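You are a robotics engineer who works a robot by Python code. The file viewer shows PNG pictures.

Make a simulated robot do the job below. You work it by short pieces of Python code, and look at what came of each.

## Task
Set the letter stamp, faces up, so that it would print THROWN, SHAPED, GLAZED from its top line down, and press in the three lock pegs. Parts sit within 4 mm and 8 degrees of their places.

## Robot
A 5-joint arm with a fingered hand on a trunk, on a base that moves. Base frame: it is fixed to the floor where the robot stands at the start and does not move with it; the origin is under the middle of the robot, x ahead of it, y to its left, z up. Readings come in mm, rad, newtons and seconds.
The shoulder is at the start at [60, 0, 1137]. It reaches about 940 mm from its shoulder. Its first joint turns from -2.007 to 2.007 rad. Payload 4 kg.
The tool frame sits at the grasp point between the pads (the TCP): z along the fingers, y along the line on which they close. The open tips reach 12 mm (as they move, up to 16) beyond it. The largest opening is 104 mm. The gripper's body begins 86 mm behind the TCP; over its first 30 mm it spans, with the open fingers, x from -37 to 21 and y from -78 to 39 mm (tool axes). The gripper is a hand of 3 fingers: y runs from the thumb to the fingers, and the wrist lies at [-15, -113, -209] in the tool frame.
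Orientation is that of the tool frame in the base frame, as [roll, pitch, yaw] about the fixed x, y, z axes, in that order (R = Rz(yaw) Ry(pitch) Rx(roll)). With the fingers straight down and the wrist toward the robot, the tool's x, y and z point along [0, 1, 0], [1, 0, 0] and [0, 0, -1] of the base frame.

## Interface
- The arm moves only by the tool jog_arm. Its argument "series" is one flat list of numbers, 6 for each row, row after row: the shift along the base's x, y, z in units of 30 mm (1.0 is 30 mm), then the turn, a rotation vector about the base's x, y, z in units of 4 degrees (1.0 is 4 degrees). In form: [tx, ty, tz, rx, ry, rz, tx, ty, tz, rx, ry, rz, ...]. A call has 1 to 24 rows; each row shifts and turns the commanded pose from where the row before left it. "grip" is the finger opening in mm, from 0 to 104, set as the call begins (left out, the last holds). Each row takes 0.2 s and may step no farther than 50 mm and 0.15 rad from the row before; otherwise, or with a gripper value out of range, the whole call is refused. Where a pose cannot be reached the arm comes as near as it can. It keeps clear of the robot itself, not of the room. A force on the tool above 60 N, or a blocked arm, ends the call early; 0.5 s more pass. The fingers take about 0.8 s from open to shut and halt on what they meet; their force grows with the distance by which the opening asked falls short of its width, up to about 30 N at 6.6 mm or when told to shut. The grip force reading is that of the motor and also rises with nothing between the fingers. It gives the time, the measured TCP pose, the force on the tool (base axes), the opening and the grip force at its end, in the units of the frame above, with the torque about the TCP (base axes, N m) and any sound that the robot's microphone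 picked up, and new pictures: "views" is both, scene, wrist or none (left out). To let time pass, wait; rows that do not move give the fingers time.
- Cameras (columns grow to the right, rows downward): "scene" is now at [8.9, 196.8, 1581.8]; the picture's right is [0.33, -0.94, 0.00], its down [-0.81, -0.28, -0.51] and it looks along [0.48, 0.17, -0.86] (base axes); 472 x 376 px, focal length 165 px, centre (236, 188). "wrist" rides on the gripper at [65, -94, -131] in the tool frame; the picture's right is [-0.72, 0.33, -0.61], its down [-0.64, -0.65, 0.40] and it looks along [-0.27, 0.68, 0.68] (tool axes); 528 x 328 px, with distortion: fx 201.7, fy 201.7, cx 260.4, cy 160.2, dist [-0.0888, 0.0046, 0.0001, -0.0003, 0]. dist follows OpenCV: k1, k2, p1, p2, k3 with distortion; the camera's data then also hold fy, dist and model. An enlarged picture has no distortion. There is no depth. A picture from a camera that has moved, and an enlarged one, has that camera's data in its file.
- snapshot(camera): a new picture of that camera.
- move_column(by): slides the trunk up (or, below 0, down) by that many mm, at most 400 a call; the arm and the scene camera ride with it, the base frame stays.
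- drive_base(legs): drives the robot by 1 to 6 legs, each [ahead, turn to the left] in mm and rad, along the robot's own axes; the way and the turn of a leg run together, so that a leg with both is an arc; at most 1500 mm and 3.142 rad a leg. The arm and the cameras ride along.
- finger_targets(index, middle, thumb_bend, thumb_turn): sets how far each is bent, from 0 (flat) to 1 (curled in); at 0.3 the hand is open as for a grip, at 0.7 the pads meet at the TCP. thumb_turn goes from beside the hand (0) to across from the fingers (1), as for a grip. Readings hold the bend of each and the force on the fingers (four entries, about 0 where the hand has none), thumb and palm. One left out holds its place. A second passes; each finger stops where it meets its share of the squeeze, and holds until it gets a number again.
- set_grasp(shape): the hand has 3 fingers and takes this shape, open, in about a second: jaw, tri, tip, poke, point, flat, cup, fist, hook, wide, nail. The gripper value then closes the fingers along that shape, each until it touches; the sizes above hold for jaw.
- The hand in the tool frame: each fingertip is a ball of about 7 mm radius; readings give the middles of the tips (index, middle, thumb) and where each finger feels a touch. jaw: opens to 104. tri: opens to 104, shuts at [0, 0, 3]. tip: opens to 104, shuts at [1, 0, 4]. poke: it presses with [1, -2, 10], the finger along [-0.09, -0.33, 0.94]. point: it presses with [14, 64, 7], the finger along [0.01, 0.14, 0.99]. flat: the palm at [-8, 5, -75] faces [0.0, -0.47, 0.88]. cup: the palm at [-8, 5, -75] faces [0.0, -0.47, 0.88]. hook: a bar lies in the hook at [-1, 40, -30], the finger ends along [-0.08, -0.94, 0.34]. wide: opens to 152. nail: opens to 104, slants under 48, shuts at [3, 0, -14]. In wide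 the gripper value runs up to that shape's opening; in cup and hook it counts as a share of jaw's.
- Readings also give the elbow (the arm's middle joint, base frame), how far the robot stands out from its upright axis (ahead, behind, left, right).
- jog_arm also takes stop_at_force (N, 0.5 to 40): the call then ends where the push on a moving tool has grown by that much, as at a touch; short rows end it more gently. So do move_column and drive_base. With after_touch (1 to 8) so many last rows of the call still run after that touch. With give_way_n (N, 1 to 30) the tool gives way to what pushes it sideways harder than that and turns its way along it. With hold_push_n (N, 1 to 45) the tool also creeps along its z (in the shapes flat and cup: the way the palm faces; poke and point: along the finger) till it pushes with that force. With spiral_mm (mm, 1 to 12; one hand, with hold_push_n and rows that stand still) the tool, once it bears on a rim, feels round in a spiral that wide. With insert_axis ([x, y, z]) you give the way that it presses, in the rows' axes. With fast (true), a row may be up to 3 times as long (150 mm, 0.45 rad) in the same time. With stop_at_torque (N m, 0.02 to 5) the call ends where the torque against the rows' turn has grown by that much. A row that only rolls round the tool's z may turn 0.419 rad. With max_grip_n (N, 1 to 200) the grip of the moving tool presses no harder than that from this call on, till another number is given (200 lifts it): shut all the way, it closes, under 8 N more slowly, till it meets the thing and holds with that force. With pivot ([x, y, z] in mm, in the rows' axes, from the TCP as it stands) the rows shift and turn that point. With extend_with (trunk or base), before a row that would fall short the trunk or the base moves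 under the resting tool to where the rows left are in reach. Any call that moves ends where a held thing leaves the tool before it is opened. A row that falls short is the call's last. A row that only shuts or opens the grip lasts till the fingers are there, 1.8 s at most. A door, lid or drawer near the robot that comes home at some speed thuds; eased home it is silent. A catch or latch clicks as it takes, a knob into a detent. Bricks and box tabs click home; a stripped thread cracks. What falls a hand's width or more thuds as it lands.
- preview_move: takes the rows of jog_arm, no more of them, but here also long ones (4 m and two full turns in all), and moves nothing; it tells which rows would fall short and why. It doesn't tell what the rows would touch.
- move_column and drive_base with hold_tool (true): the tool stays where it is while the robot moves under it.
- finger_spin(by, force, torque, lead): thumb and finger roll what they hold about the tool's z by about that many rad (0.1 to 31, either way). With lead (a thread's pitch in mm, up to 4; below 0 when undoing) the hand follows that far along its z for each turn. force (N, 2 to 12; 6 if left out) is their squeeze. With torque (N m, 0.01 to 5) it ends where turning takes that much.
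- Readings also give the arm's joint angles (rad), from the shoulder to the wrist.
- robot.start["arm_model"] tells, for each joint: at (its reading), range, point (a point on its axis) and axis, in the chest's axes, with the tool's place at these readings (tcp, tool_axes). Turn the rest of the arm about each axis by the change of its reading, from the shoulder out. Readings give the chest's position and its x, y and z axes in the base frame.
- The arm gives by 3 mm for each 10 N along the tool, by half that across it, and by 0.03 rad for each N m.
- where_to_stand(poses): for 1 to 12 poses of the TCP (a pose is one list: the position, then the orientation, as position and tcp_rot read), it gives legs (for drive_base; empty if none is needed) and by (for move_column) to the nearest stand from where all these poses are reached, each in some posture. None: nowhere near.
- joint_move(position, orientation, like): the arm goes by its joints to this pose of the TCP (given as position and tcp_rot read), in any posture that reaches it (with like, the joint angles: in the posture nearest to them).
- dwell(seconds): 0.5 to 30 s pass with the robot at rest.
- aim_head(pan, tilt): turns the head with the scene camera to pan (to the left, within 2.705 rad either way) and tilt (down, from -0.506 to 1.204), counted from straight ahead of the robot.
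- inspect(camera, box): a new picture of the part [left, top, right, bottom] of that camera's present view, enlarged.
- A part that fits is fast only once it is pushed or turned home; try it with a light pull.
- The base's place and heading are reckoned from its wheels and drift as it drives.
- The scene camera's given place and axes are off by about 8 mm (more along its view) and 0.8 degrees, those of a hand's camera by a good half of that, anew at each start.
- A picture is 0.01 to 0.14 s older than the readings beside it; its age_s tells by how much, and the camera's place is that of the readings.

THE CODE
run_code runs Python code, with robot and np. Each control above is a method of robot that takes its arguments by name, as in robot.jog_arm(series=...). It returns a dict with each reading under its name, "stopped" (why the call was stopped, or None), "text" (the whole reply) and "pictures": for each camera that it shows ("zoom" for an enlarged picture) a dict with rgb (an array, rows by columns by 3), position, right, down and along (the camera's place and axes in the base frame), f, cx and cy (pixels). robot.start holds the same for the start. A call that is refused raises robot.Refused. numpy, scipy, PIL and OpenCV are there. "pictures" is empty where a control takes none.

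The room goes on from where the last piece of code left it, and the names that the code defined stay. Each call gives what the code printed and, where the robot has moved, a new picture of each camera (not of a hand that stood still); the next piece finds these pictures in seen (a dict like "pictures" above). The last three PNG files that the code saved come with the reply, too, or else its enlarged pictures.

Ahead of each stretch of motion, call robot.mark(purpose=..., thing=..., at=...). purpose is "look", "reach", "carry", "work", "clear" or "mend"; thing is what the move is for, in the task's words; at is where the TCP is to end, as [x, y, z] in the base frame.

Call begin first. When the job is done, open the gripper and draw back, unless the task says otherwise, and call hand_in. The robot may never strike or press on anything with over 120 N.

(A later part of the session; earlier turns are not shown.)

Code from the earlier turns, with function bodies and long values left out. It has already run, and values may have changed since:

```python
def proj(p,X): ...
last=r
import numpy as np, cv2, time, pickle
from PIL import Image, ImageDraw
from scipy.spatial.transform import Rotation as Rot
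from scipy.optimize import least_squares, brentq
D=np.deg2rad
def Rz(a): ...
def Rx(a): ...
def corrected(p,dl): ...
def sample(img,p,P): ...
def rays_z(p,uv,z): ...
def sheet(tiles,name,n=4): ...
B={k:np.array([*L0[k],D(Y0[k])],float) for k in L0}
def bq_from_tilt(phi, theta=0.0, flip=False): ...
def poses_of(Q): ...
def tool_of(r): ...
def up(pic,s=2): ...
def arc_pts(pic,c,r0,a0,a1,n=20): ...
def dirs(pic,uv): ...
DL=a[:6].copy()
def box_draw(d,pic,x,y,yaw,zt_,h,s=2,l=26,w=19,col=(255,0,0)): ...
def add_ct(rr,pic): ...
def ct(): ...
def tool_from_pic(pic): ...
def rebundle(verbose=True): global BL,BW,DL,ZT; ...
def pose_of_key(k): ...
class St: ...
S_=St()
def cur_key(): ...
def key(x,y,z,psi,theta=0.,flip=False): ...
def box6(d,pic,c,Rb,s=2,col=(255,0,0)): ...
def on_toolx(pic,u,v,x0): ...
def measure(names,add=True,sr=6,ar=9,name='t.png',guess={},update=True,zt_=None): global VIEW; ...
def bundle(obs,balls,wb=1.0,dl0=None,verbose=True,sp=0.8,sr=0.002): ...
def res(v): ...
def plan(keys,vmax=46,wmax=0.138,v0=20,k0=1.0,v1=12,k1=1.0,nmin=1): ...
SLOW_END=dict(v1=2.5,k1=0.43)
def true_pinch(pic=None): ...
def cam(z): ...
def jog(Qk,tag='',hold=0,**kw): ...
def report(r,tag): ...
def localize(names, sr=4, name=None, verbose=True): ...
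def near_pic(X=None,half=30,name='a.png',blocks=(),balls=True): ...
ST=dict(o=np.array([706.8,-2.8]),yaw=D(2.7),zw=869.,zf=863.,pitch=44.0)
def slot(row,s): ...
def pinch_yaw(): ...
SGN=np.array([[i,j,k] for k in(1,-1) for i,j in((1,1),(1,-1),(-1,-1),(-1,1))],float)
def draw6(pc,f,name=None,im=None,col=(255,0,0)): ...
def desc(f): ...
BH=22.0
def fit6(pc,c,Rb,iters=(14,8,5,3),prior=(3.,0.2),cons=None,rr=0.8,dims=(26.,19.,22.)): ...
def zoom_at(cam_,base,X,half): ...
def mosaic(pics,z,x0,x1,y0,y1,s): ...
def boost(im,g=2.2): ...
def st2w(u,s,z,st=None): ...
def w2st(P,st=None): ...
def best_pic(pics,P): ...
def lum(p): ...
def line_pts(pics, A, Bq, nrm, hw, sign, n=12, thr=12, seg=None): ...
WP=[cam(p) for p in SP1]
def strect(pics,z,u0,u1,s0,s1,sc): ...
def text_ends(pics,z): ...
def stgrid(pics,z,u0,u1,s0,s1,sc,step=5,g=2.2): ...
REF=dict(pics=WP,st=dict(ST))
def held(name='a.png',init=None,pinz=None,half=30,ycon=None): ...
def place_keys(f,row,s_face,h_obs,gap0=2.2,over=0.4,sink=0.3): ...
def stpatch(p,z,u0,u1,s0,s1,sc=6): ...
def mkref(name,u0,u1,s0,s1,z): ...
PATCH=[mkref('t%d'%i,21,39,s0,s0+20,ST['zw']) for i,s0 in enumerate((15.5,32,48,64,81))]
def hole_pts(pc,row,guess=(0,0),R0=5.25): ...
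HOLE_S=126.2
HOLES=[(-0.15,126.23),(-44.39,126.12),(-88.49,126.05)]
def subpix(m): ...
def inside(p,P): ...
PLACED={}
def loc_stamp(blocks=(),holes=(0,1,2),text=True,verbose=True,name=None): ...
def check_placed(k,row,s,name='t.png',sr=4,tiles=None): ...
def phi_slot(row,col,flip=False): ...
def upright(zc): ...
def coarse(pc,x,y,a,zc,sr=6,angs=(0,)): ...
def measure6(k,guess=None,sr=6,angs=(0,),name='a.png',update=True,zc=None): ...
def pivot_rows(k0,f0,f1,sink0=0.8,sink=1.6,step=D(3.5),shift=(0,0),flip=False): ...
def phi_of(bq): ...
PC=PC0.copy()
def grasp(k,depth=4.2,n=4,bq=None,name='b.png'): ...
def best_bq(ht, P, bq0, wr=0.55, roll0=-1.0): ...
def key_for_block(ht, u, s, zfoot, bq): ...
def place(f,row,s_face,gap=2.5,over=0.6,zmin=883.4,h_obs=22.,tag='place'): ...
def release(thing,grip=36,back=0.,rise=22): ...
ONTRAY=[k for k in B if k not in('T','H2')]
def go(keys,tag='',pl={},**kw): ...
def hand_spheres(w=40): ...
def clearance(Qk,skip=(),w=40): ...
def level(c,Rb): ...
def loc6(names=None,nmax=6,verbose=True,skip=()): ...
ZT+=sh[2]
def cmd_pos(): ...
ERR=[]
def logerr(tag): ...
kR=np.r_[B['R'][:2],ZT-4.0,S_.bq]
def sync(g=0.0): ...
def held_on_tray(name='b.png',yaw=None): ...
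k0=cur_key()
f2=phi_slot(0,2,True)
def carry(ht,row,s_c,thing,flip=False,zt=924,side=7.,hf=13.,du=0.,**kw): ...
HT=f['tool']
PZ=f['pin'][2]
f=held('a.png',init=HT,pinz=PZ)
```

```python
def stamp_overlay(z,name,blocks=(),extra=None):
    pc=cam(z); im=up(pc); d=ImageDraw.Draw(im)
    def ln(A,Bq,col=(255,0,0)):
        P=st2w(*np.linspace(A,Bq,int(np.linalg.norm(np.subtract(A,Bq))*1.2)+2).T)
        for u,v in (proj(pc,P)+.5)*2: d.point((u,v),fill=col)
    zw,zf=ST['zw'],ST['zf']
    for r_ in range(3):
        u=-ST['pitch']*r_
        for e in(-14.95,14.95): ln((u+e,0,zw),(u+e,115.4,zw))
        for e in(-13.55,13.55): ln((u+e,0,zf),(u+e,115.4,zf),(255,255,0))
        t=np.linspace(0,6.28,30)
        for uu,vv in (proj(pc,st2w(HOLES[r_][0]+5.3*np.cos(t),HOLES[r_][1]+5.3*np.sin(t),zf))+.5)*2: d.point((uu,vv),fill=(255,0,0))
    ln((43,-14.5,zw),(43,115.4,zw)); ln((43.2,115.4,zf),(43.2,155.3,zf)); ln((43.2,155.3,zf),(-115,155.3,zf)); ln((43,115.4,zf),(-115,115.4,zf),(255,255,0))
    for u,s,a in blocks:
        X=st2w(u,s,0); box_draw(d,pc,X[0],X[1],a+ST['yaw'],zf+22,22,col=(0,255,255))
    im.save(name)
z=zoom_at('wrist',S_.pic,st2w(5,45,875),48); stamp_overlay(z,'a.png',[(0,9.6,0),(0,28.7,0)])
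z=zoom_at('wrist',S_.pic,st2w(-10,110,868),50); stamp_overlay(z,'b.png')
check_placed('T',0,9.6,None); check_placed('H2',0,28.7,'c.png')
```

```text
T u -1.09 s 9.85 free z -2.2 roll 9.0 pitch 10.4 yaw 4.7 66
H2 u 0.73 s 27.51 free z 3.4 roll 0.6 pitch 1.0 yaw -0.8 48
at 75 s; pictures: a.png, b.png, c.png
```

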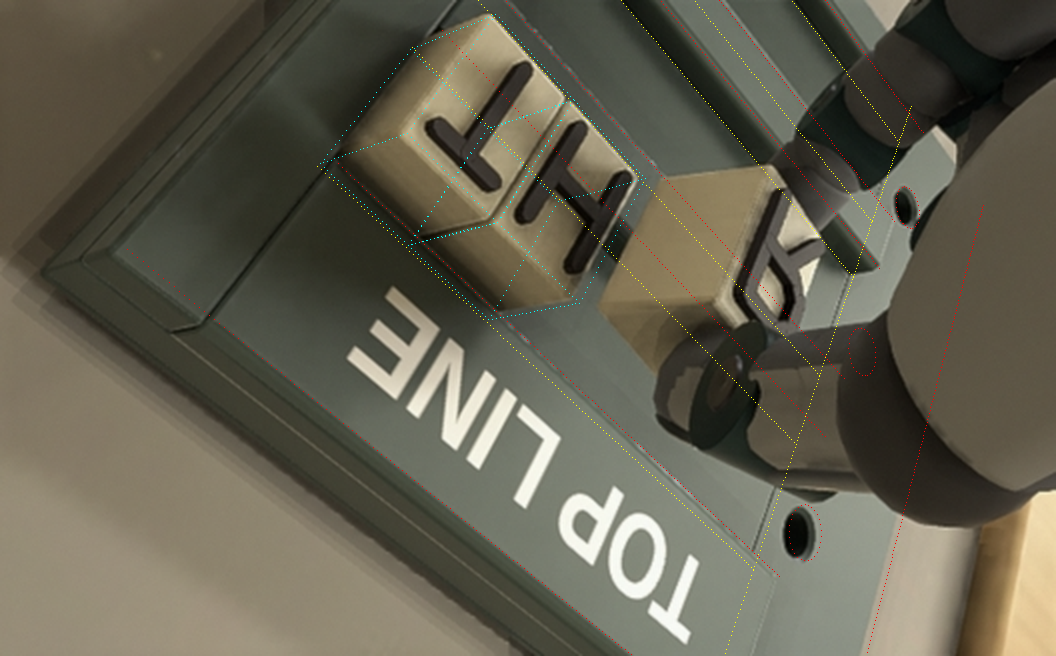

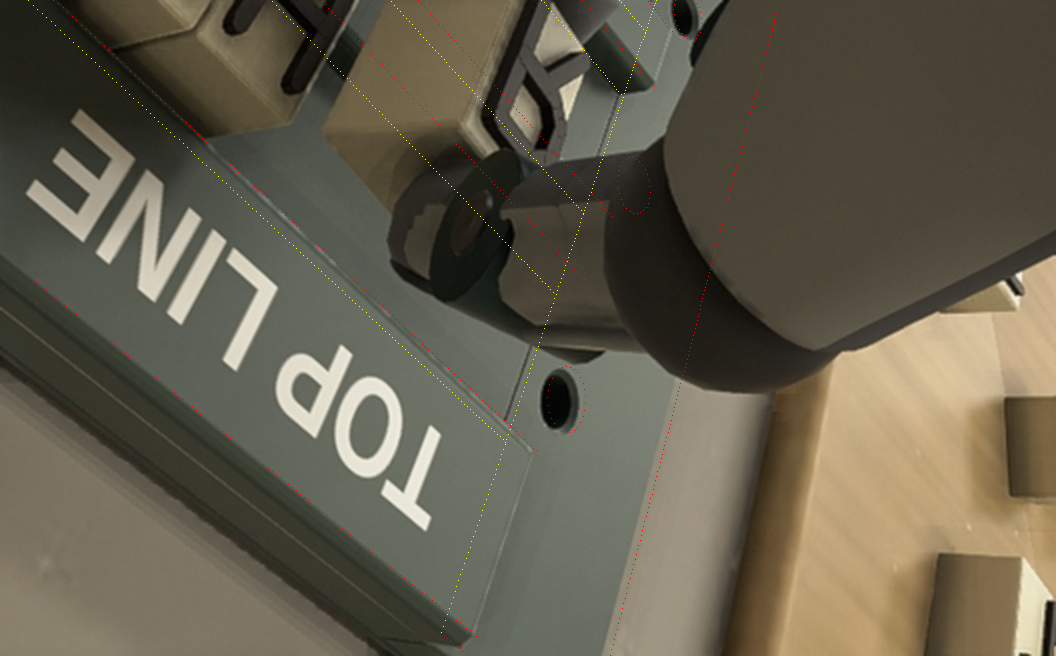

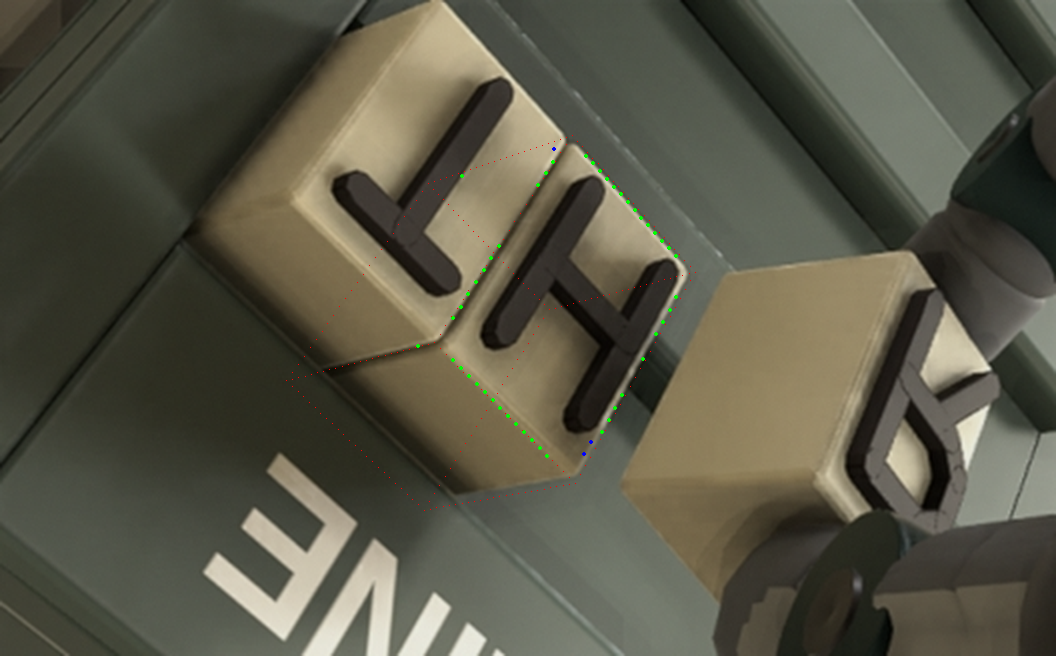

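```python
def find_hole(pc,row,wide=True):
    g=np.array(HOLES[row])-[-ST['pitch']*row,HOLE_S]; best=None
    for dg in ([(i,j) for i in(-1.6,-.8,0,.8,1.6) for j in(-2.4,-1.6,-.8,0,.8,1.6,2.4)] if wide else [(0,0)]):
        h=hole_pts(pc,row,g+dg)
        if h is not None:
            h=hole_pts(pc,row,h[0][:2]-[-ST['pitch']*row,HOLE_S]) or h
            if abs(h[0][2]-5.3)<0.2 and(best is None or h[1]>best[1]): best=h
    return best
tl=[]; FO=[]
for row in (0,2):
    z=zoom_at('wrist',S_.pic,st2w(*HOLES[row],ST['zf']),16); pc=cam(z); h=find_hole(pc,row); print(row,h,HOLES[row])
    u,s=HOLES[row]; t=Image.fromarray(boost(strect([pc],ST['zf'],u-14,u+14,s-16,s+12,14),1.8)); d=ImageDraw.Draw(t)
    cx,cy=(s+12-h[0][1])*14,(u+14-h[0][0])*14; rr=h[0][2]*14; d.ellipse([cx-rr,cy-rr,cx+rr,cy+rr],outline=(255,0,0)); tl.append(np.array(t)[:390,:390])
    FO.append(('h',row,z,proj(pc,st2w(*h[0][:2],ST['zf']))))
sheet(tl,'a.png',2)
zs=[zoom_at('wrist',S_.pic,st2w(30,s_,ST['zw']),36) for s_ in(40,82)]
for i,pt in enumerate(PATCH):
    u0,u1,s0,s1=pt['box']; m=3
    for z in zs:
        pc=cam(z)
        if not inside(pc,st2w([u0-m,u0-m,u1+m,u1+m],[s0-m,s1+m,s0-m,s1+m],pt['z'])): continue
        r_=subpix(cv2.matchTemplate(stpatch(pc,pt['z'],u0-m,u1+m,s0-m,s1+m),pt['t'].astype(np.float32),cv2.TM_CCOEFF_NORMED))
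        du,ds=m-r_[0]/6,m-r_[1]/6; print(i,round(du,2),round(ds,2),round(r_[2],2)); FO.append(('t',i,z,proj(pc,st2w((u0+u1)/2+du,(s0+s1)/2+ds,pt['z'])))); break
# reference camera in holder axes (z from the groove floor)
rc=w2st(WP[0]['position'],REF['st']); rc[2]-=REF['st']['zf']; print(rc)
def lm(kind,i,ht,k):
    if kind=='h': q=np.array([*HOLES[i],0.])
    else:
        u0,u1,s0,s1=PATCH[i]['box']; q=np.array([(u0+u1)/2,(s0+s1)/2,7.]); q=rc+(q-rc)*(ht-rc[2])/(q[2]-rc[2])
    return st2w(q[0],q[1],ST['zf']+q[2])
def res(a):
    out=[a[:3]/5,a[3:6]/0.003]
    for kind,i,z,uv in FO:
        X=lm(kind,i,a[6],1); out.append((rays_z(corrected(z,DL+a[:6]),uv[None],X[2])[0,:2]-X[:2])/0.15)
    return np.concatenate(out)
s=least_squares(res,np.r_[S_.v,7.]); print(s.x[:3].round(2),np.degrees(s.x[3:6]).round(2),'text height',s.x[6].round(2),s.fun.round(1))
```

```text
0 (array([  1.0174658 , 125.06430457,   5.24365303]), np.int64(33)) (-0.15, 126.23)
2 (array([-88.10934989, 125.63902393,   5.27076582]), np.int64(30)) (-88.49, 126.05)
0 0.01 -0.09 0.93
1 0.01 -0.04 0.97
2 -0.03 0.06 0.99
3 -0.01 0.09 0.99
4 -0.1 0.02 0.99
[-93.95527049 116.58360313 145.03528836]
[-0.74 -1.56 -2.69] [-0.05  0.03  0.09] text height 8.1 [-0.1 -0.3 -0.5 -0.3  0.2  0.5 -0.6 -0.8  0.3  0.3  0.3 -0.5  0.3 -0.2
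 -0.   0.4  0.1  0.6 -0.4  0.2]
at 75 s; pictures: a.png
```

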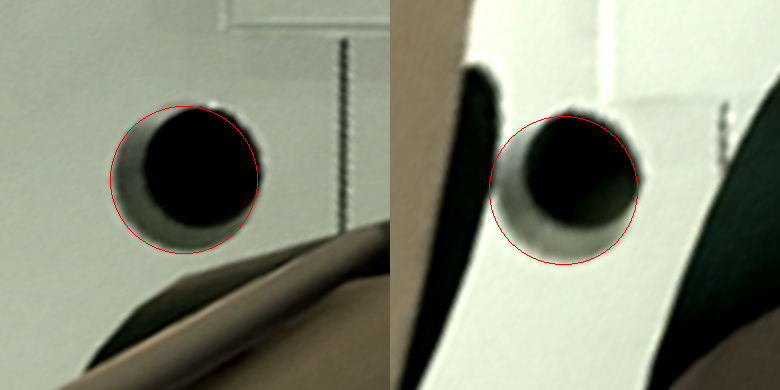

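```python
for i,pt in enumerate(PATCH):
    u0,u1,s0,s1=pt['box']; q=w2st(lm('t',i,8.1,1)); du,ds=q[0]-(u0+u1)/2+0.3,q[1]-(s0+s1)/2
    pt['box']=(u0+du,u1+du,s0+ds,s1+ds); pt['z']=ST['zf']+8.1
HOLES=[(u+0.3,s) for u,s in HOLES]; ST['o']=st2w(-0.3,0,0)[:2]; ST['pitch']=44.15; ST['zw']=ST['zf']+7.8; ZMIN=8.9
def loc_stamp(holes=(0,1,2),text=True,verbose=True,extra=None):
    pts=[]; S_.v=np.zeros(6); used=[]
    def solve():
        def res(v):
            out=[v[:3]/[1.3,1.3,1.8],v[3:]/0.002]
            for z,uv,X,sg_ in pts: out.append((rays_z(corrected(z,DL+v),uv[None],X[2])[0,:2]-X[:2])/sg_)
            return np.concatenate(out)
        s=least_squares(res,S_.v,loss='soft_l1',x_scale=[1,1,1,.002,.002,.002]); S_.v=s.x; return s
    if text:
        zs=[z for z in (zoom_at('wrist',S_.pic,st2w(30,s_,ST['zw']),36) for s_ in(40,82)) if z is not None]
        for pt in PATCH:
            u0,u1,s0,s1=pt['box']; m=5
            for z in zs:
                pc=cam(z)
                if not inside(pc,st2w([u0-m,u0-m,u1+m,u1+m],[s0-m,s1+m,s0-m,s1+m],pt['z'])): continue
                im=stpatch(pc,pt['z'],u0-m,u1+m+1e-6,s0-m,s1+m+1e-6); r_=subpix(cv2.matchTemplate(im,pt['t'].astype(np.float32),cv2.TM_CCOEFF_NORMED))
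                if r_ is None or r_[2]<0.9: continue
                du,ds=m-r_[0]/6,m-r_[1]/6; cu,cs=(u0+u1)/2,(s0+s1)/2
                pts.append((z,proj(pc,st2w(cu+du,cs+ds,pt['z'])),st2w(cu,cs,pt['z']),0.2)); used.append(pt['name']); break
        if pts: solve()
    for nm,z,uv,X,sg_ in (extra() if extra else []):
        pts.append((z,uv,X,sg_)); used.append(nm)
    if pts: solve()
    for row in holes:
        X=st2w(*HOLES[row],ST['zf']); z=zoom_at('wrist',S_.pic,X,16)
        if z is None: continue
        pc=cam(z)
        if not inside(pc,X+np.array([[8,8,0],[8,-8,0],[-8,8,0],[-8,-8,0]])): continue
        if sample(lum(pc),pc,X+np.array([[7.5,0,0],[-7.5,0,0],[0,7.5,0],[0,-7.5,0]])).min()<sample(lum(pc),pc,X+np.array([[1,0,0],[-1,0,0],[0,1,0],[0,-1,0]])).min()+15: continue
        best=find_hole(pc,row)
        if best is None or best[1]<22: continue
        pts.append((z,proj(pc,st2w(*best[0][:2],ST['zf'])),X,0.2)); used.append('h%d'%row); solve()
    if not pts: print('no landmarks'); return
    s=solve()
    if verbose: print('loc',used,s.x[:3].round(2),np.degrees(s.x[3:]).round(2),'res',round(np.abs(s.fun[6:]).max(),1),round(np.std(s.fun[6:]),2),'pinch',w2st(true_pinch()).round(2),'err',(w2st(true_pinch())-w2st(S_.aim[:3])).round(2))
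loc_stamp(); logerr('hover')
f=held(None,init=f['tool'],pinz=PZ); print(w2st(f['C']).round(1))
z=zoom_at('wrist',S_.pic,st2w(5,45,875),40); stamp_overlay(z,'a.png',[(0,9.6,0),(0,28.7,0)])
```

```text
loc ['t0', 't1', 't2', 't3', 't4', 'h0'] [-0.8  -1.48 -2.39] [-0.06  0.03  0.06] res 1.5 0.55 pinch [  4.1   49.61 910.73] err [ 1.72 -4.55  2.13]
  vs commanded: vis [ 1.5 -4.4  2.1] read [ 0.9 -1.6  2.2]
held top [702.45  46.56 916.48] roll 7.7 pitch 0.4 yaw -175.4 h 22.0 inl 56/59 rms 0.06 | pinch in block [-1.49 -1.34  5.36] shift -1.3 pinch yaw -178.1 tool c [ 3.72 -0.07  8.07]
[[-10.1  39.2 917.7]
 [-10.7  58.  915.1]
 [ 15.3  58.8 915.3]
 [ 15.8  40.  917.8]
 [ -9.9  36.3 895.9]
 [-10.4  55.1 893.3]
 [ 15.5  55.8 893.5]
 [ 16.1  37.  896. ]]
at 75 s; pictures: scene, wrist, a.png
```

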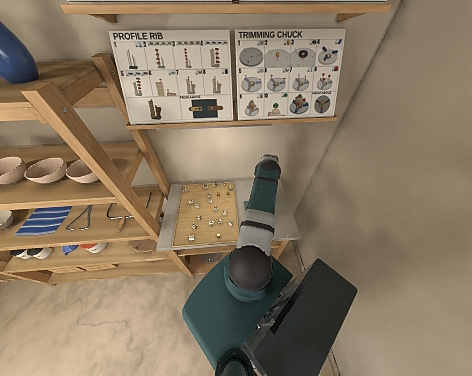

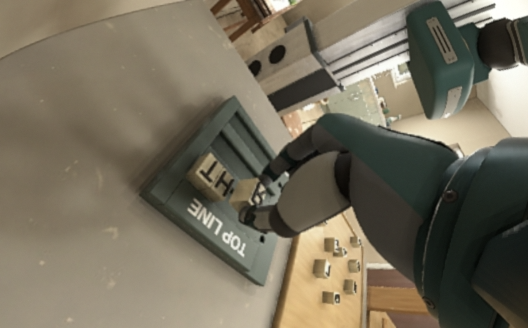

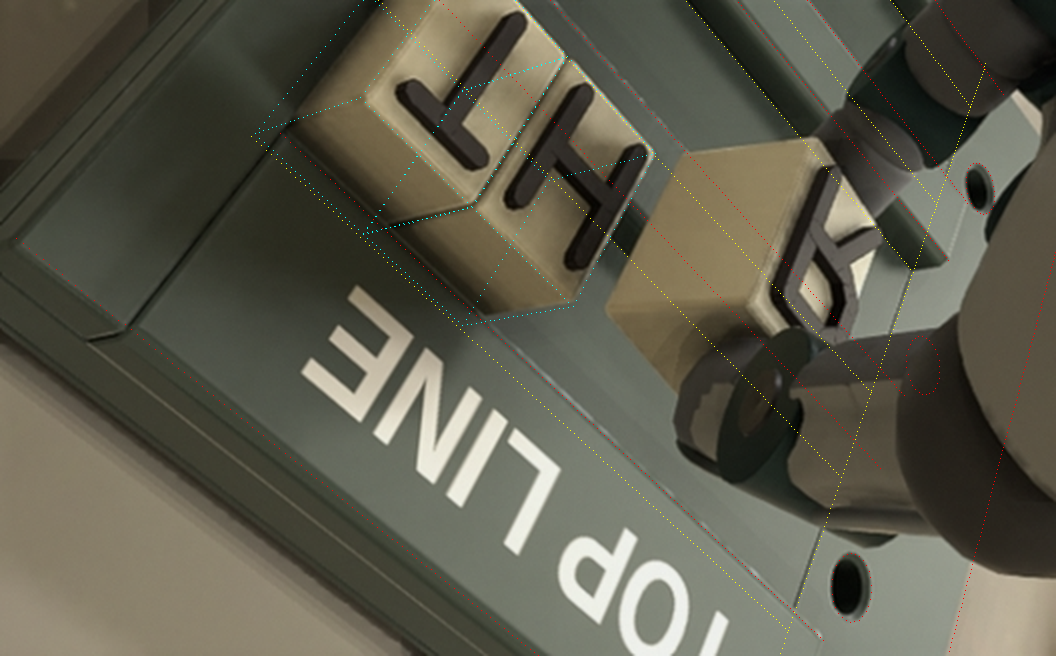

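```python
def approach(f,row,s_c,side=4.,hf=11.5,du=0.,g=0.75):
    ht=f['tool']; sync(g); k0=cur_key(); bq,an=best_bq(ht,k0[:3],S_.bq); print('block roll,pitch,yaw',an.round(1))
    kh=key_for_block(ht,-ST['pitch']*row+du,s_c+side,ST['zf']+hf,bq); k1=kh.copy(); k1[2]=k0[2]-0.25*(k0[2]-kh[2])
    return go([k1,kh],'approach',pl=dict(vmax=20,wmax=0.06,v0=8,v1=2,k1=0.5))
r=approach(f,0,47.7,side=4.5,hf=12.5)
loc_stamp(); logerr('low hover')
f=held('a.png',init=f['tool'],pinz=PZ); print(w2st(f['C']).round(1))
```

```text
block roll,pitch,yaw [-7.1  0.7  1.9]
approach n4 t 76.3 pinch [701.6  54.1 893.8] err cam [ 0.5  1.  -1. ] read [ 0.1  0.7 -2.8] rerr [-0.16 -0.04 -0.24] F [0.8, 0.3, 1.1] w 20.9 ff 2.8 [3.3, 0.0, 0.1, 0.0, 3.3, 0.1] tips [0.3, 17.7, 3.7] [0.3, -18.3, 2.6]  ['touch: [[-0.6, 13.3, 3.9], -, [0.0, -12.5, 3.1]]']
loc ['t2', 't3', 't4', 'h0'] [-1.65 -1.28 -1.99] [0.01 0.02 0.01] res 0.7 0.38 pinch [  3.13  53.93 894.03] err [ 1.57 -1.7  -0.78]
  vs commanded: vis [ 3.1 -4.9  0.3] read [ 1.5 -2.6 -1.7]
held top [700.39  51.03 899.63] roll 6.9 pitch 2.9 yaw -175.9 h 22.0 inl 29/29 rms 0.04 | pinch in block [-2.08 -1.    5.36] shift -0.7 pinch yaw -177.8 tool c [3.39 0.24 8.34]
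[[-12.1  43.9 900.1]
 [-12.3  62.8 897.8]
 [ 13.6  63.2 899.1]
 [ 13.9  44.4 901.4]
 [-10.9  41.3 878.3]
 [-11.2  60.1 876. ]
 [ 14.8  60.6 877.3]
 [ 15.   41.8 879.6]]
at 76 s; pictures: scene, wrist, a.png
```

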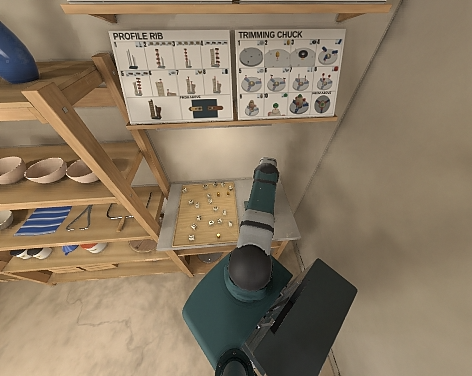

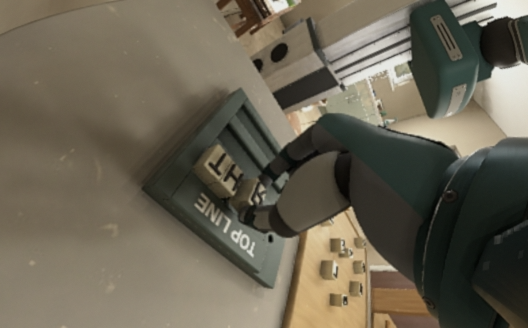

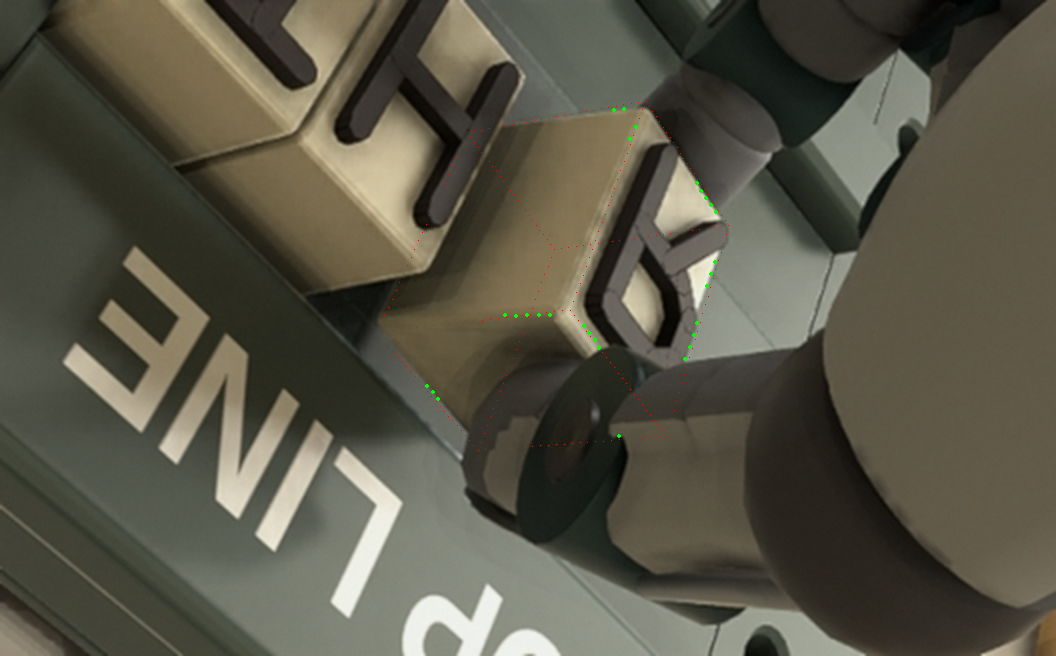

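```python
Rb=Rz(ST['yaw'])@Rot.from_euler('xyz',D(np.array([-7.1,0.7,1.9]))).as_matrix()@Rz(np.pi)
HT=(np.array([3.72,-0.07,8.07]),S_.R.T@Rb)
def place(ht,row,s_face,gap=2.2,over=0.5,h_obs=22.,tag='place',g=0.85,du=0.,wr=0.3,fstop=6):
    u=-ST['pitch']*row+du; sync(g); k0=cur_key()
    bq,an=best_bq(ht,k0[:3],S_.bq,wr=wr); print('block roll,pitch,yaw',an.round(1))
    lean=max(np.tan(D(an[0]))*h_obs,0)*0.6
    sc=s_face+9.5+lean
    kf=key_for_block(ht,u,sc,ST['zf']+abs(np.sin(D(an[0])))*7,bq)
    p,R=pose_of_key(kf); tz=[(p+R@np.array(last['fingertips'][i]))[2] for i in(0,2)]; zmin=ST['zw']+ZMIN
    lift=max(zmin-tz[0],zmin-0.5-tz[1],-0.2); print('foot above floor at the end %.1f'%lift)
    sdir=st2w(0,1,0)-st2w(0,0,0)
    def K(ds,h): return np.r_[kf[:3]+ds*sdir+[0,0,h],bq]
    h0=k0[2]-kf[2]; top=max(lift,0.8); h1=min(h0-0.5,11.5)
    Qk=[K(gap+0.5,(h0+h1)/2),K(gap+0.3,h1-0.5),K(gap,8.5),K(gap,6.3),K(gap-0.3,max(4,top+1.5)),K(gap*0.4,top+0.4),K(-over,top),K(-over,lift)]
    return jog(Qk,tag,hold=1,stop_at_force=fstop)
def in_holder(ht):
    p,R=tool_from_pic(corrected(S_.pic,S_.v)); C=w2st((SGN*[13,9.5,11])@(R@ht[1]).T+p+R@ht[0]); C[:,2]-=ST['zf']; print('foot centre',C[4:].mean(0).round(2),'lowest %.1f'%C[:,2].min())
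r=place(HT,0,38.1)
loc_stamp(); logerr('placed'); in_holder(HT)
z=near_pic(half=30)
```

```text
block roll,pitch,yaw [-8.5  0.2  0.7]
foot above floor at the end -0.2
place n9 t 78.4 pinch [700.2  50.8 884.7] err cam [-1.1  2.5  1.7] read [-1.6  3.2 -0.3] rerr [-0.05 -0.08  0.2 ] F [2.4, 0.4, 3.7] w 21.4 ff 2.9 [2.9, 0.0, 0.1, 0.0, 5.1, 0.0] tips [0.6, 16.6, 4.4] [0.2, -19.7, 2.5]  ['touch: [[-0.5, 11.7, 3.6], -, [-0.2, -14.8, 2.7]]']
loc ['t3', 't4', 'h0'] [-1.27 -1.41 -3.08] [ 0.01  0.04 -0.  ] res 0.7 0.49 pinch [  1.95  50.38 886.05] err [ 0.42 -0.5   2.98]
  vs commanded: vis [ 3.  -4.1  3.5] read [ 0.9 -0.4  0.2]
foot centre [ 0.45 46.59  3.82] lowest 2.4
at 78 s; pictures: scene, wrist, a.png
```

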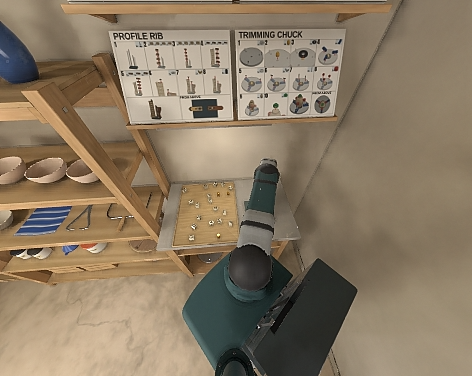

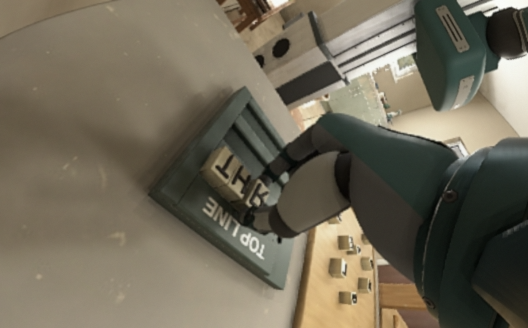

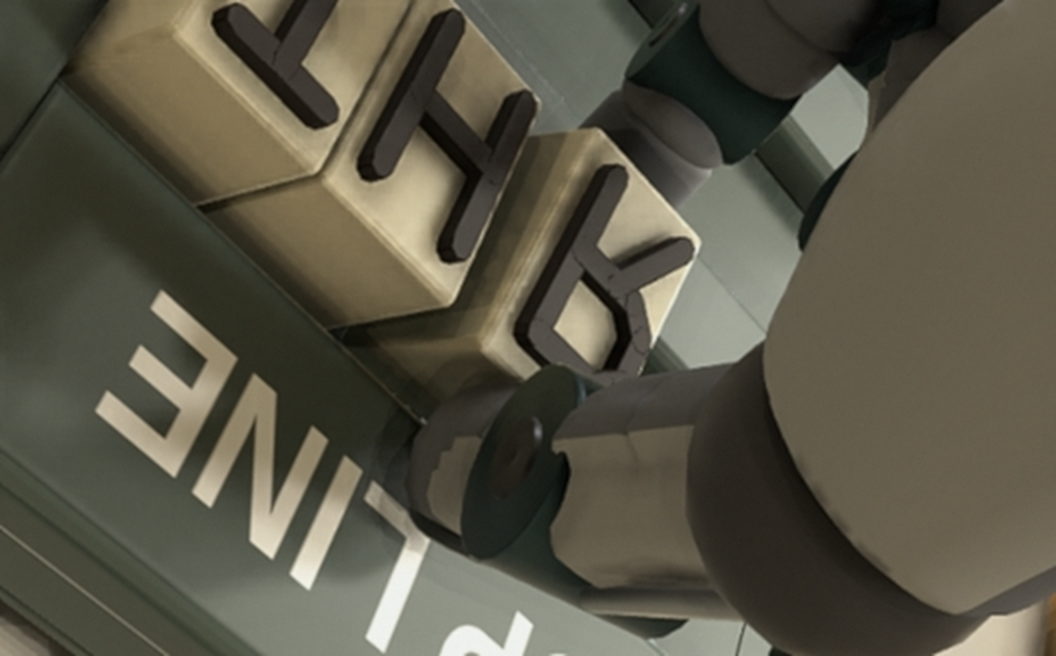

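```python
def release(thing,grip=36,back=0.,rise=24,rows=None):
    sync(); k0=cur_key(); b=np.r_[(st2w(-back,0,0)-st2w(0,0,0)),0,0]
    robot.mark(purpose='clear',thing=thing,at=[k0[0],k0[1],k0[2]+rise])
    return jog([k0+b+[0,0,0.7,0,0],k0+b+[0,0,4,0,0],k0+b+[0,0,12,0,0],k0+b+[0,1,rise-3,0,0],k0+b+[0,2,rise,0,0]],'release',grip=grip)
r=release('letter R')
loc_stamp(); logerr('released')
z=zoom_at('wrist',S_.pic,st2w(0,40,882),34); stamp_overlay(z,'a.png',[(0,9.6,0),(0,28.7,0),(0,47.8,0)])
```

```text
release n5 t 80.7 pinch [698.7  54.  907.1] err cam [-0.1 -0.   0.6] read [0.4 0.7 1.2] rerr [-0.23 -0.05 -0.32] F [0.7, -0.3, -0.8] w 36.3 ff 0.1 [0.0, 0.0, 0.0, 0.1, 0.0, 0.1] tips [0.1, 24.8, 4.9] [-0.4, -26.8, 3.5]  []
loc ['t0', 't1', 't2', 't3', 't4', 'h1'] [-1.22 -1.26 -2.76] [-0.02  0.06  0.06] res 0.7 0.38 pinch [6.0000e-01 5.3940e+01 9.0826e+02] err [ 1.32 -2.68  1.71]
  vs commanded: vis [ 1.9 -2.4  1.1] read [0.9 1.  0.6]
at 81 s; pictures: scene, wrist, a.png
```

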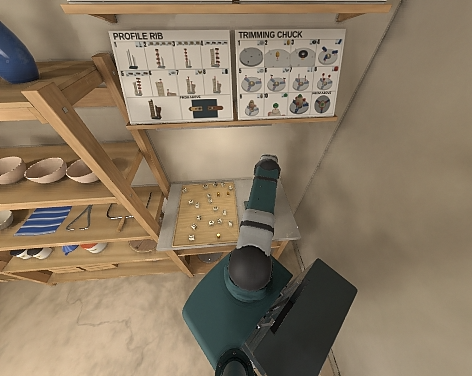

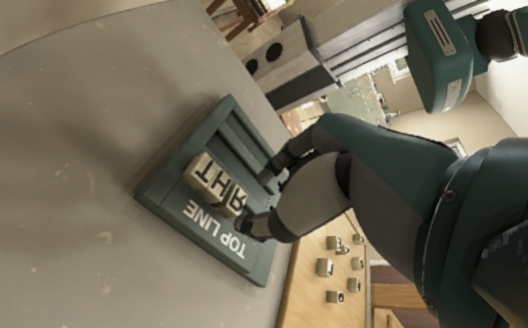

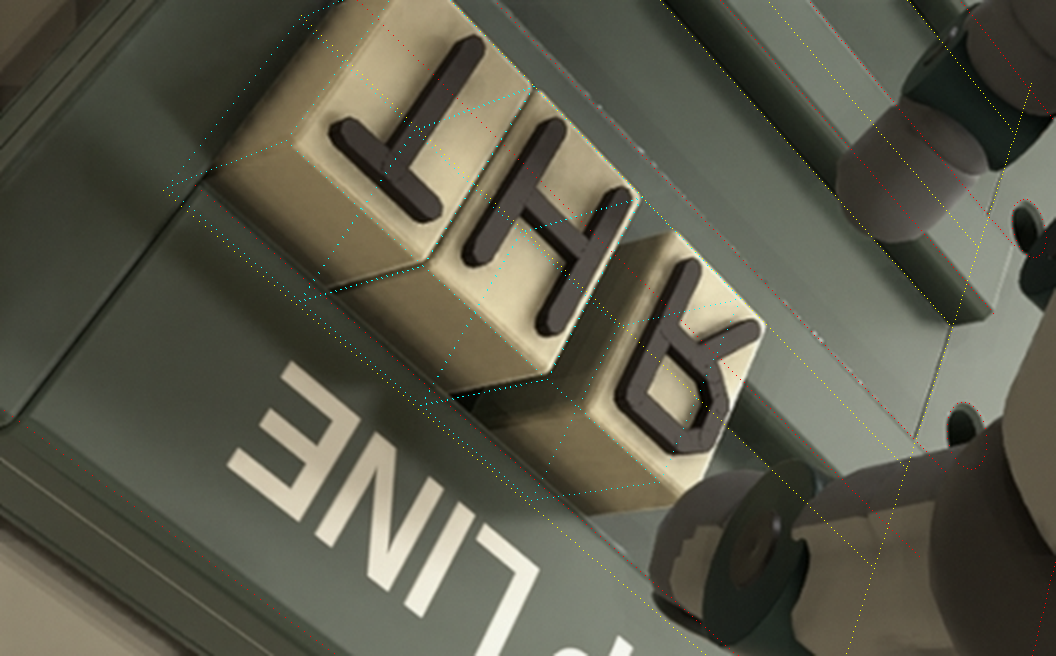

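```python
PLACED['R']=check_placed('R',0,54.5,None)
def reach(k,thing,bq,hover=22,grip=46,via=None):
    sync(); k0=cur_key(); x,y,a=B[k]; robot.mark(purpose='reach',thing=thing,at=[x,y,ZT-4])
    bq=np.array(bq); dxy=np.array([x,y])-k0[:2]; L=np.linalg.norm(dxy); e=dxy/L; m=lambda t:k0[3:]+t*(bq-k0[3:])
    if abs(bq[0]-k0[3])>0.9:
        keys=[np.r_[k0[:2]+e*25,938,m(0.05)],np.r_[k0[:2]+dxy/2,958,m(0.52)],np.r_[np.array([x,y])-e*25,934,m(0.97)],np.r_[x,y,ZT+hover,bq]]; pl=dict(v0=20,v1=4,k1=0.8)
    else:
        keys=[np.r_[k0[:2]+e*40,926,m(0.05)],np.r_[k0[:2]+dxy/2,936,m(0.55)],np.r_[np.array([x,y])-e*28,924,bq],np.r_[x,y,ZT+hover,bq]]; pl=dict(v0=20,v1=3,k1=0.6)
    cl=clearance(plan([k0]+keys,**pl),w=grip); print(cl); assert min(v[0] for v in cl.values())>2
    return go(keys,'to '+k,pl=pl,grip=grip)
def descend(k,depth=4.2,psi=None,flip=False,g=0.3,**kw):
    x,y,a=B[k]; sync(g); kk=key(x,y,ZT-depth,a if psi is None else psi,flip=flip)
    return go([kk],'down',pl=dict(v0=8,**SLOW_END),**kw)
x,y,a=B['O']; kO=key(x,y,ZT-4,a); print(np.degrees(phi_of(kO[3:])),clearance(pivot_rows(kO,phi_of(kO[3:]),D(8)),skip=['O']))
r=reach('O','letter O',kO[3:])
loc6(); logerr('hover O'); f=measure6('O',name='b.png')
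r=descend('O'); loc6(); logerr('down O'); z=near_pic(blocks=[B['O']])
```

```text
R u -0.99 s 53.88 free z -2.8 roll -3.5 pitch 2.8 yaw 2.2 63
45.23258192105757 {'floor': (7.3, 0)}
{'floor': (35.5, 0)}
speed x1.79
to O n24 t 86.0 pinch [488.4 468.3 899.9] err cam [-0.6 -0.8 -2.1] read [-0.4 -0.5 -1.5] rerr [ 0.02  0.13 -0.09] F [-1.0, -0.7, 0.1] w 44.2 ff 0.0 [0.0, 0.0, 0.1, 0.1, 0.0, 0.0] tips [-0.3, 29.3, 3.8] [0.1, -30.6, 3.5]  []
loc ['O', 'N', 'C', 'A1'] [-0.14 -0.14 -1.15] [-0.03  0.13 -0.09] res [0.7 1.5 0.6 1. ] err [-1.37 -1.48 -1.49]
  vs commanded: vis [-1.6 -1.7 -1.3] read [-0.6 -0.7 -1.3]
O [489.64 469.62] yaw 91.2 moved [0.6 0.5] turned -0.3 inl 90/90 rms 0.07
down n5 t 87.4 pinch [490.3 470.2 875.4] err cam [ 0.6  0.6 -0.4] read [ 0.4  0.6 -0.1] rerr [ 0.1   0.1  -0.26] F [0.5, 0.1, 0.0] w 44.2 ff 0.1 [0.0, 0.0, 0.0, 0.0, 0.1, 0.0] tips [-0.3, 29.3, 3.8] [0.1, -30.6, 3.5]  []
loc ['O', 'N', 'C'] [-0.22  0.15 -0.61] [-0.06  0.03 -0.04] res [0.3 1.8 1.4] err [ 0.47 -0.1  -0.22]
  vs commanded: vis [ 0.  -0.  -0.8] read [-0.   0.7 -0.7]
at 87 s; pictures: scene, wrist, b.png, a.png
```

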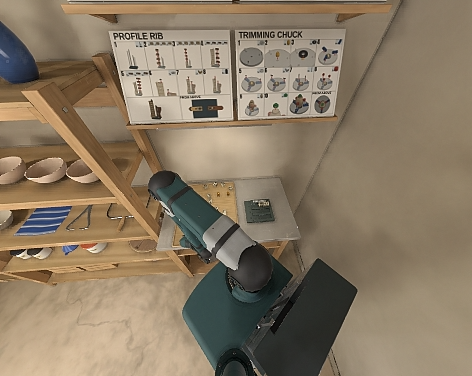

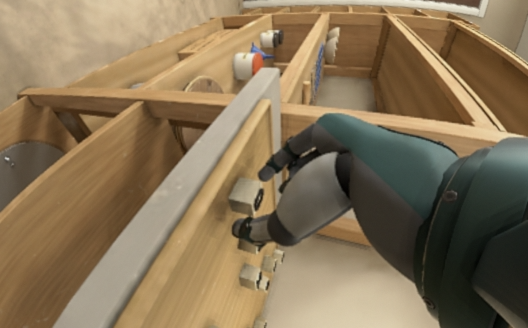

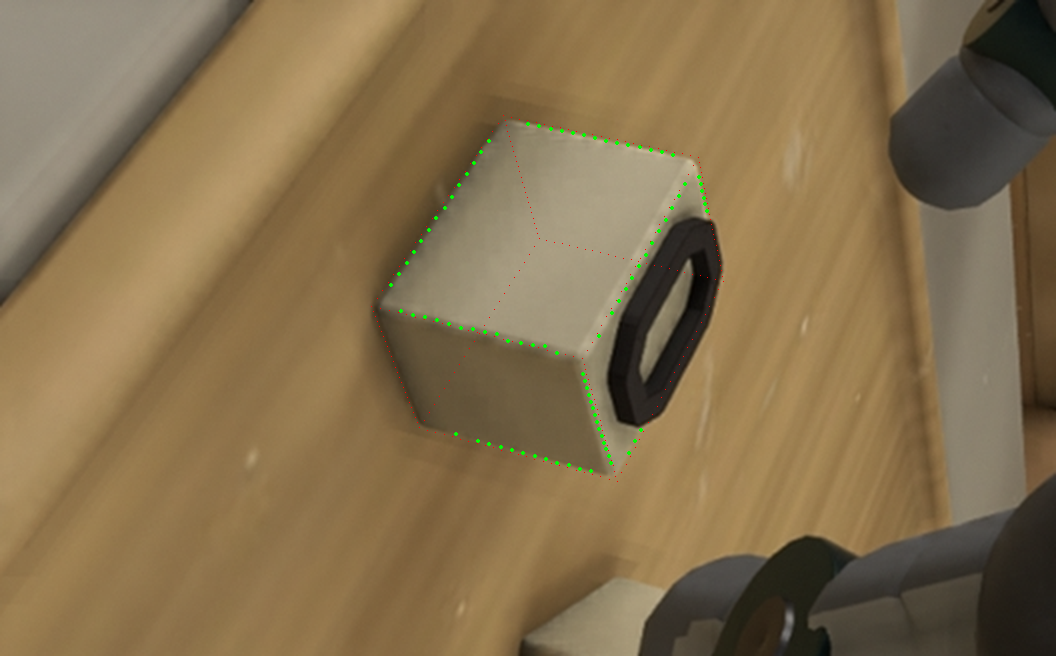

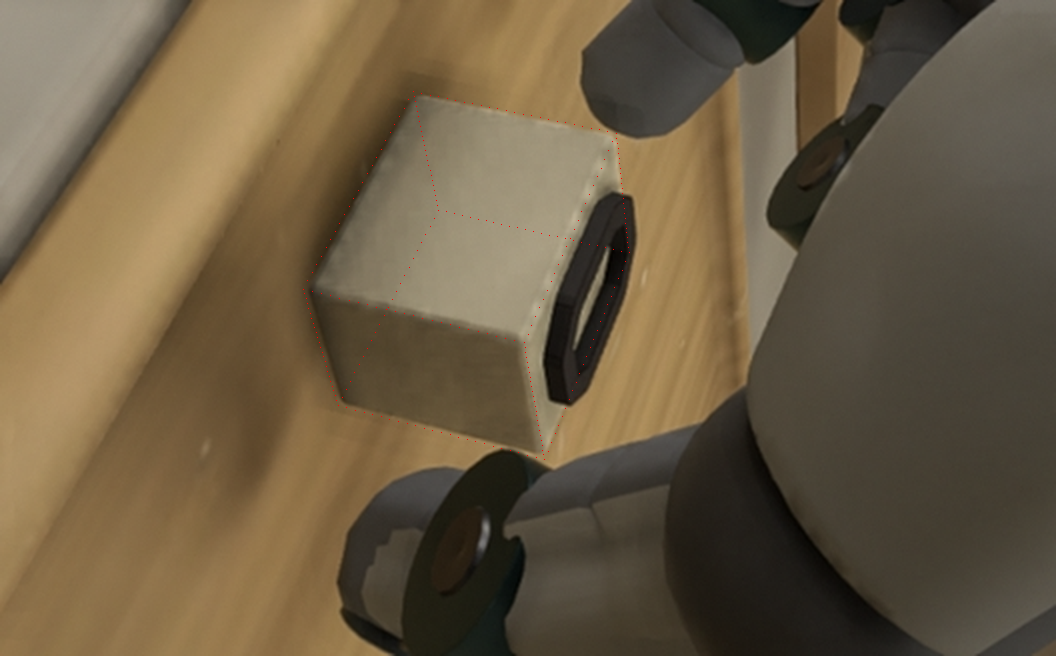

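```python
def close(n=3,hold=3):
    sync(); return jog([cur_key()],'close',hold=hold,grip=0,max_grip_n=n)
def turn(f1,thing,over=5.,sink0=1.2,sink=1.6,flip=False,shift=(0,0)):
    sync(); k0=cur_key(); f0=phi_of(S_.bq); sg_=np.sign(f1-f0)
    robot.mark(purpose='work',thing='turn %s on the tray'%thing,at=list(k0[:3]))
    Qk=list(pivot_rows(k0,f0,f1+sg_*D(over),sink0=sink0,sink=sink,step=D(4.5),flip=flip,shift=shift))
    if over: Qk+=[np.r_[Qk[-1][:3],bq_from_tilt(f1+sg_*D(over)*t,0,flip)] for t in(0.5,0.)]
    return jog(np.array(Qk),'pivot',grip=0,max_grip_n=1)
r=close(); r=turn(phi_slot(0,3)-D(0.5),'letter O')
loc6(skip=['O']); f=held_on_tray('b.png')
```

```text
close n4 t 88.7 pinch [490.6 470.3 875.8] err cam [ 0.5  0.7 -0.6] read [ 0.3  0.7 -0.5] rerr [ 0.11  0.08 -0.22] F [-1.1, -0.2, 0.8] w 21.7 ff 2.9 [1.5, 0.0, 0.1, 0.1, 1.5, 0.0] tips [0.4, 20.8, 3.8] [-0.8, -17.4, 2.6]  ['mean force: [-0.01, 0.1, -0.04]', 'touch: [[-0.7, 14.4, 4.0], -, [0.5, -11.4, 2.9]]']
pivot n12 t 91.6 pinch [489.4 469.1 874.3] err cam [-0.7 -0.5  0.3] read [-0.  -0.7 -0.8] rerr [-0.14  0.08 -0.1 ] F [0.2, -0.3, 1.1] w 20.2 ff 1.2 [1.6, 0.1, 0.1, 0.0, 1.7, 0.0] tips [-0.1, 19.6, 3.9] [-0.8, -17.4, 2.6]  ['touch: [[-0.8, 14.6, 3.8], -, [0.7, -10.8, 2.9]]']
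loc ['S', 'W', 'Z', 'E1'] [-0.13 -0.16 -0.51] [-0.02  0.07 -0.08] res [1.2 1.  0.3 0.8] err [-1.01 -0.67  0.75]
on tray top [489.19 472.65 880.28] roll 0.9 pitch 0.1 yaw 63.8 h 22.0 inl 68/68 rms 0.06 | pinch in block [-3.29 -1.64  5.47] shifts -0.5 -1.4 pinch yaw 61.7 tool c [3.46 1.83 8.46] tips mid y 1.1
at 92 s; pictures: scene, wrist, b.png
```

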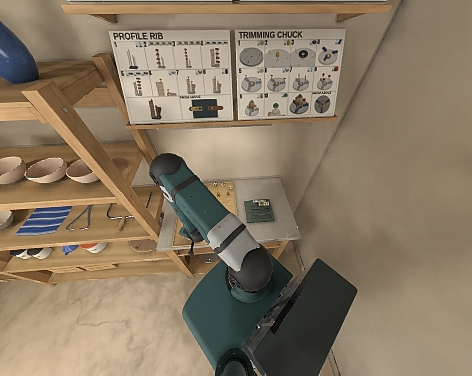

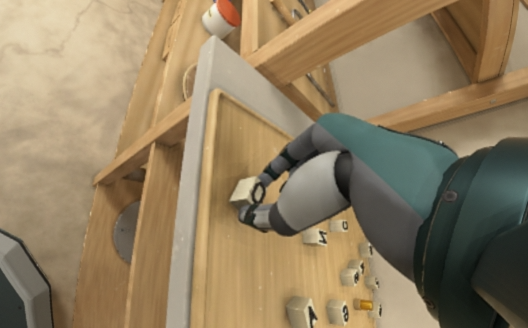

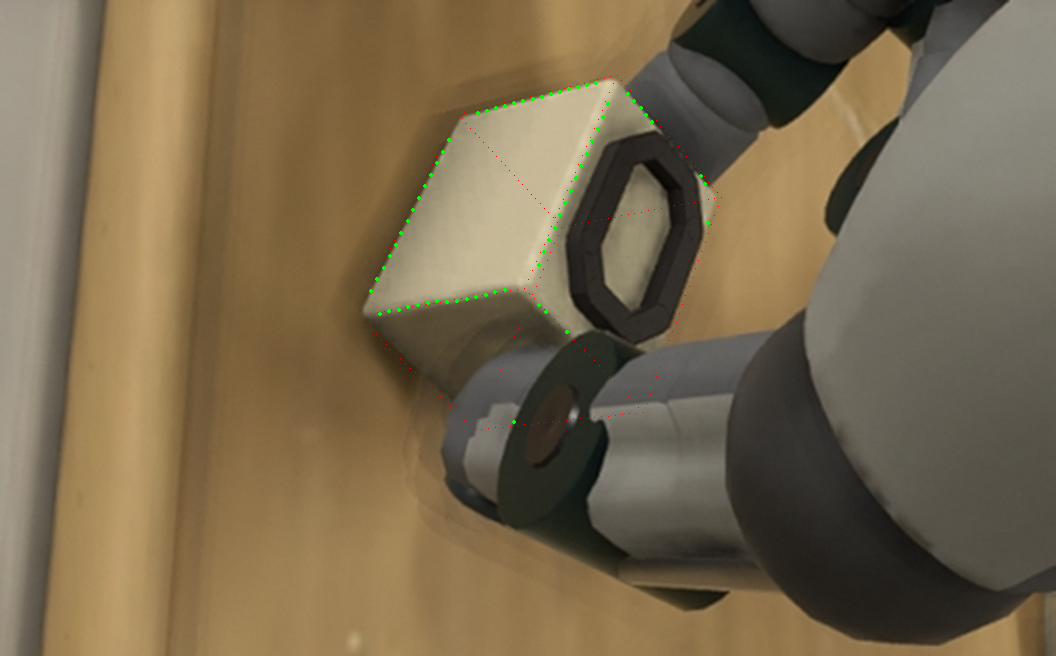

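```python
def touch_mid():
    t=last.get('touch'); tm=(last['fingertips'][0][1]+last['fingertips'][2][1])/2+0.6
    if t and t[0] and t[2]: return 0.5*tm+0.25*(t[0][1]+t[2][1])
    return tm
def held2(ht,pz,name='a.png'):
    p,R=tool_from_pic(corrected(S_.pic,S_.v)); tp=p+R@PC
    z=zoom_at('wrist',S_.pic,tp-[0,0,6],30); pc=cam(z); yc=touch_mid(); best=None
    for dy,dr in ((yc-ht[0][1],0),(0,0.06),(0,-0.06)):
        f=fit6(pc,p+R@(ht[0]+[0,dy,0]),R@ht[1]@Rx(dr))
        if best is None or f['inl'].sum()>best['inl'].sum()+4: best=f
        if best['inl'].sum()>64: break
    f=best
    if name: draw6(pc,f,name)
    d=f['c']-pc['position']; d/=np.linalg.norm(d); pin=f['R'].T@(tp-f['c'])
    t1=(pin[2]-pz)/(f['R'].T@d)[2]; t2=(yc-(R.T@(f['c']-p))[1])/(R.T@d)[1]; t=0.35*t1+0.45*t2
    f['c']=f['c']+t*d; f['C']=f['C']+t*d; f['tool']=(R.T@(f['c']-p),R.T@f['R']); f['pin']=f['R'].T@(tp-f['c'])
    print('held',desc(f),'| pinch in block',f['pin'].round(2),'shifts %.1f %.1f'%(t1,t2),'pinch yaw %.1f'%np.degrees(np.arctan2(R[1,1],R[0,1])),'tool c',f['tool'][0].round(2),'touch mid %.1f'%yc)
    in_holder(f['tool']); return f
ONTRAY.remove('O'); HT=f['tool']; PZ=f['pin'][2]
r=carry(HT,0,73.3,'letter O',side=5.5,grip=0,max_grip_n=3)
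loc_stamp(); logerr('hover'); f=held2(HT,PZ)
```

```text
bq [ 51.1 -19.7] block roll,pitch,yaw [ 2.1 -0.3  0.7]
{'floor': (28.9, 0)}
carry n16 t 95.2 pinch [697.1  73.7 894.3] err cam [ 2.  -0.  -1.3] read [ 1.8 -0.8 -0.2] rerr [ 0.2   0.29 -0.19] F [0.1, -0.5, -0.7] w 20.2 ff 3.0 [3.2, 0.1, 0.0, 0.0, 3.1, 0.0] tips [-0.4, 18.8, 4.4] [-0.4, -17.5, 2.9]  ['touch: [[0.1, 14.9, 4.4], -, [0.3, -10.9, 2.8]]']
loc ['t4', 'h0', 'h1', 'h2'] [ 0.98 -0.7  -0.93] [0.01 0.01 0.01] res 0.6 0.26 pinch [ -1.19  76.67 895.83] err [2.15 0.18 0.19]
  vs commanded: vis [ 1.4 -0.5 -0.4] read [ 1.1 -1.6 -0.8]
held top [700.23  75.86 901.49] roll 4.6 pitch -0.9 yaw 4.5 h 22.0 inl 73/77 rms 0.07 | pinch in block [-3.24 -2.07  5.54] shifts -1.1 -1.3 pinch yaw 1.7 tool c [4.11 1.8  8.23] touch mid 1.6
foot centre [ 2.21 80.16 13.31] lowest 12.3
at 95 s; pictures: scene, wrist, a.png
```

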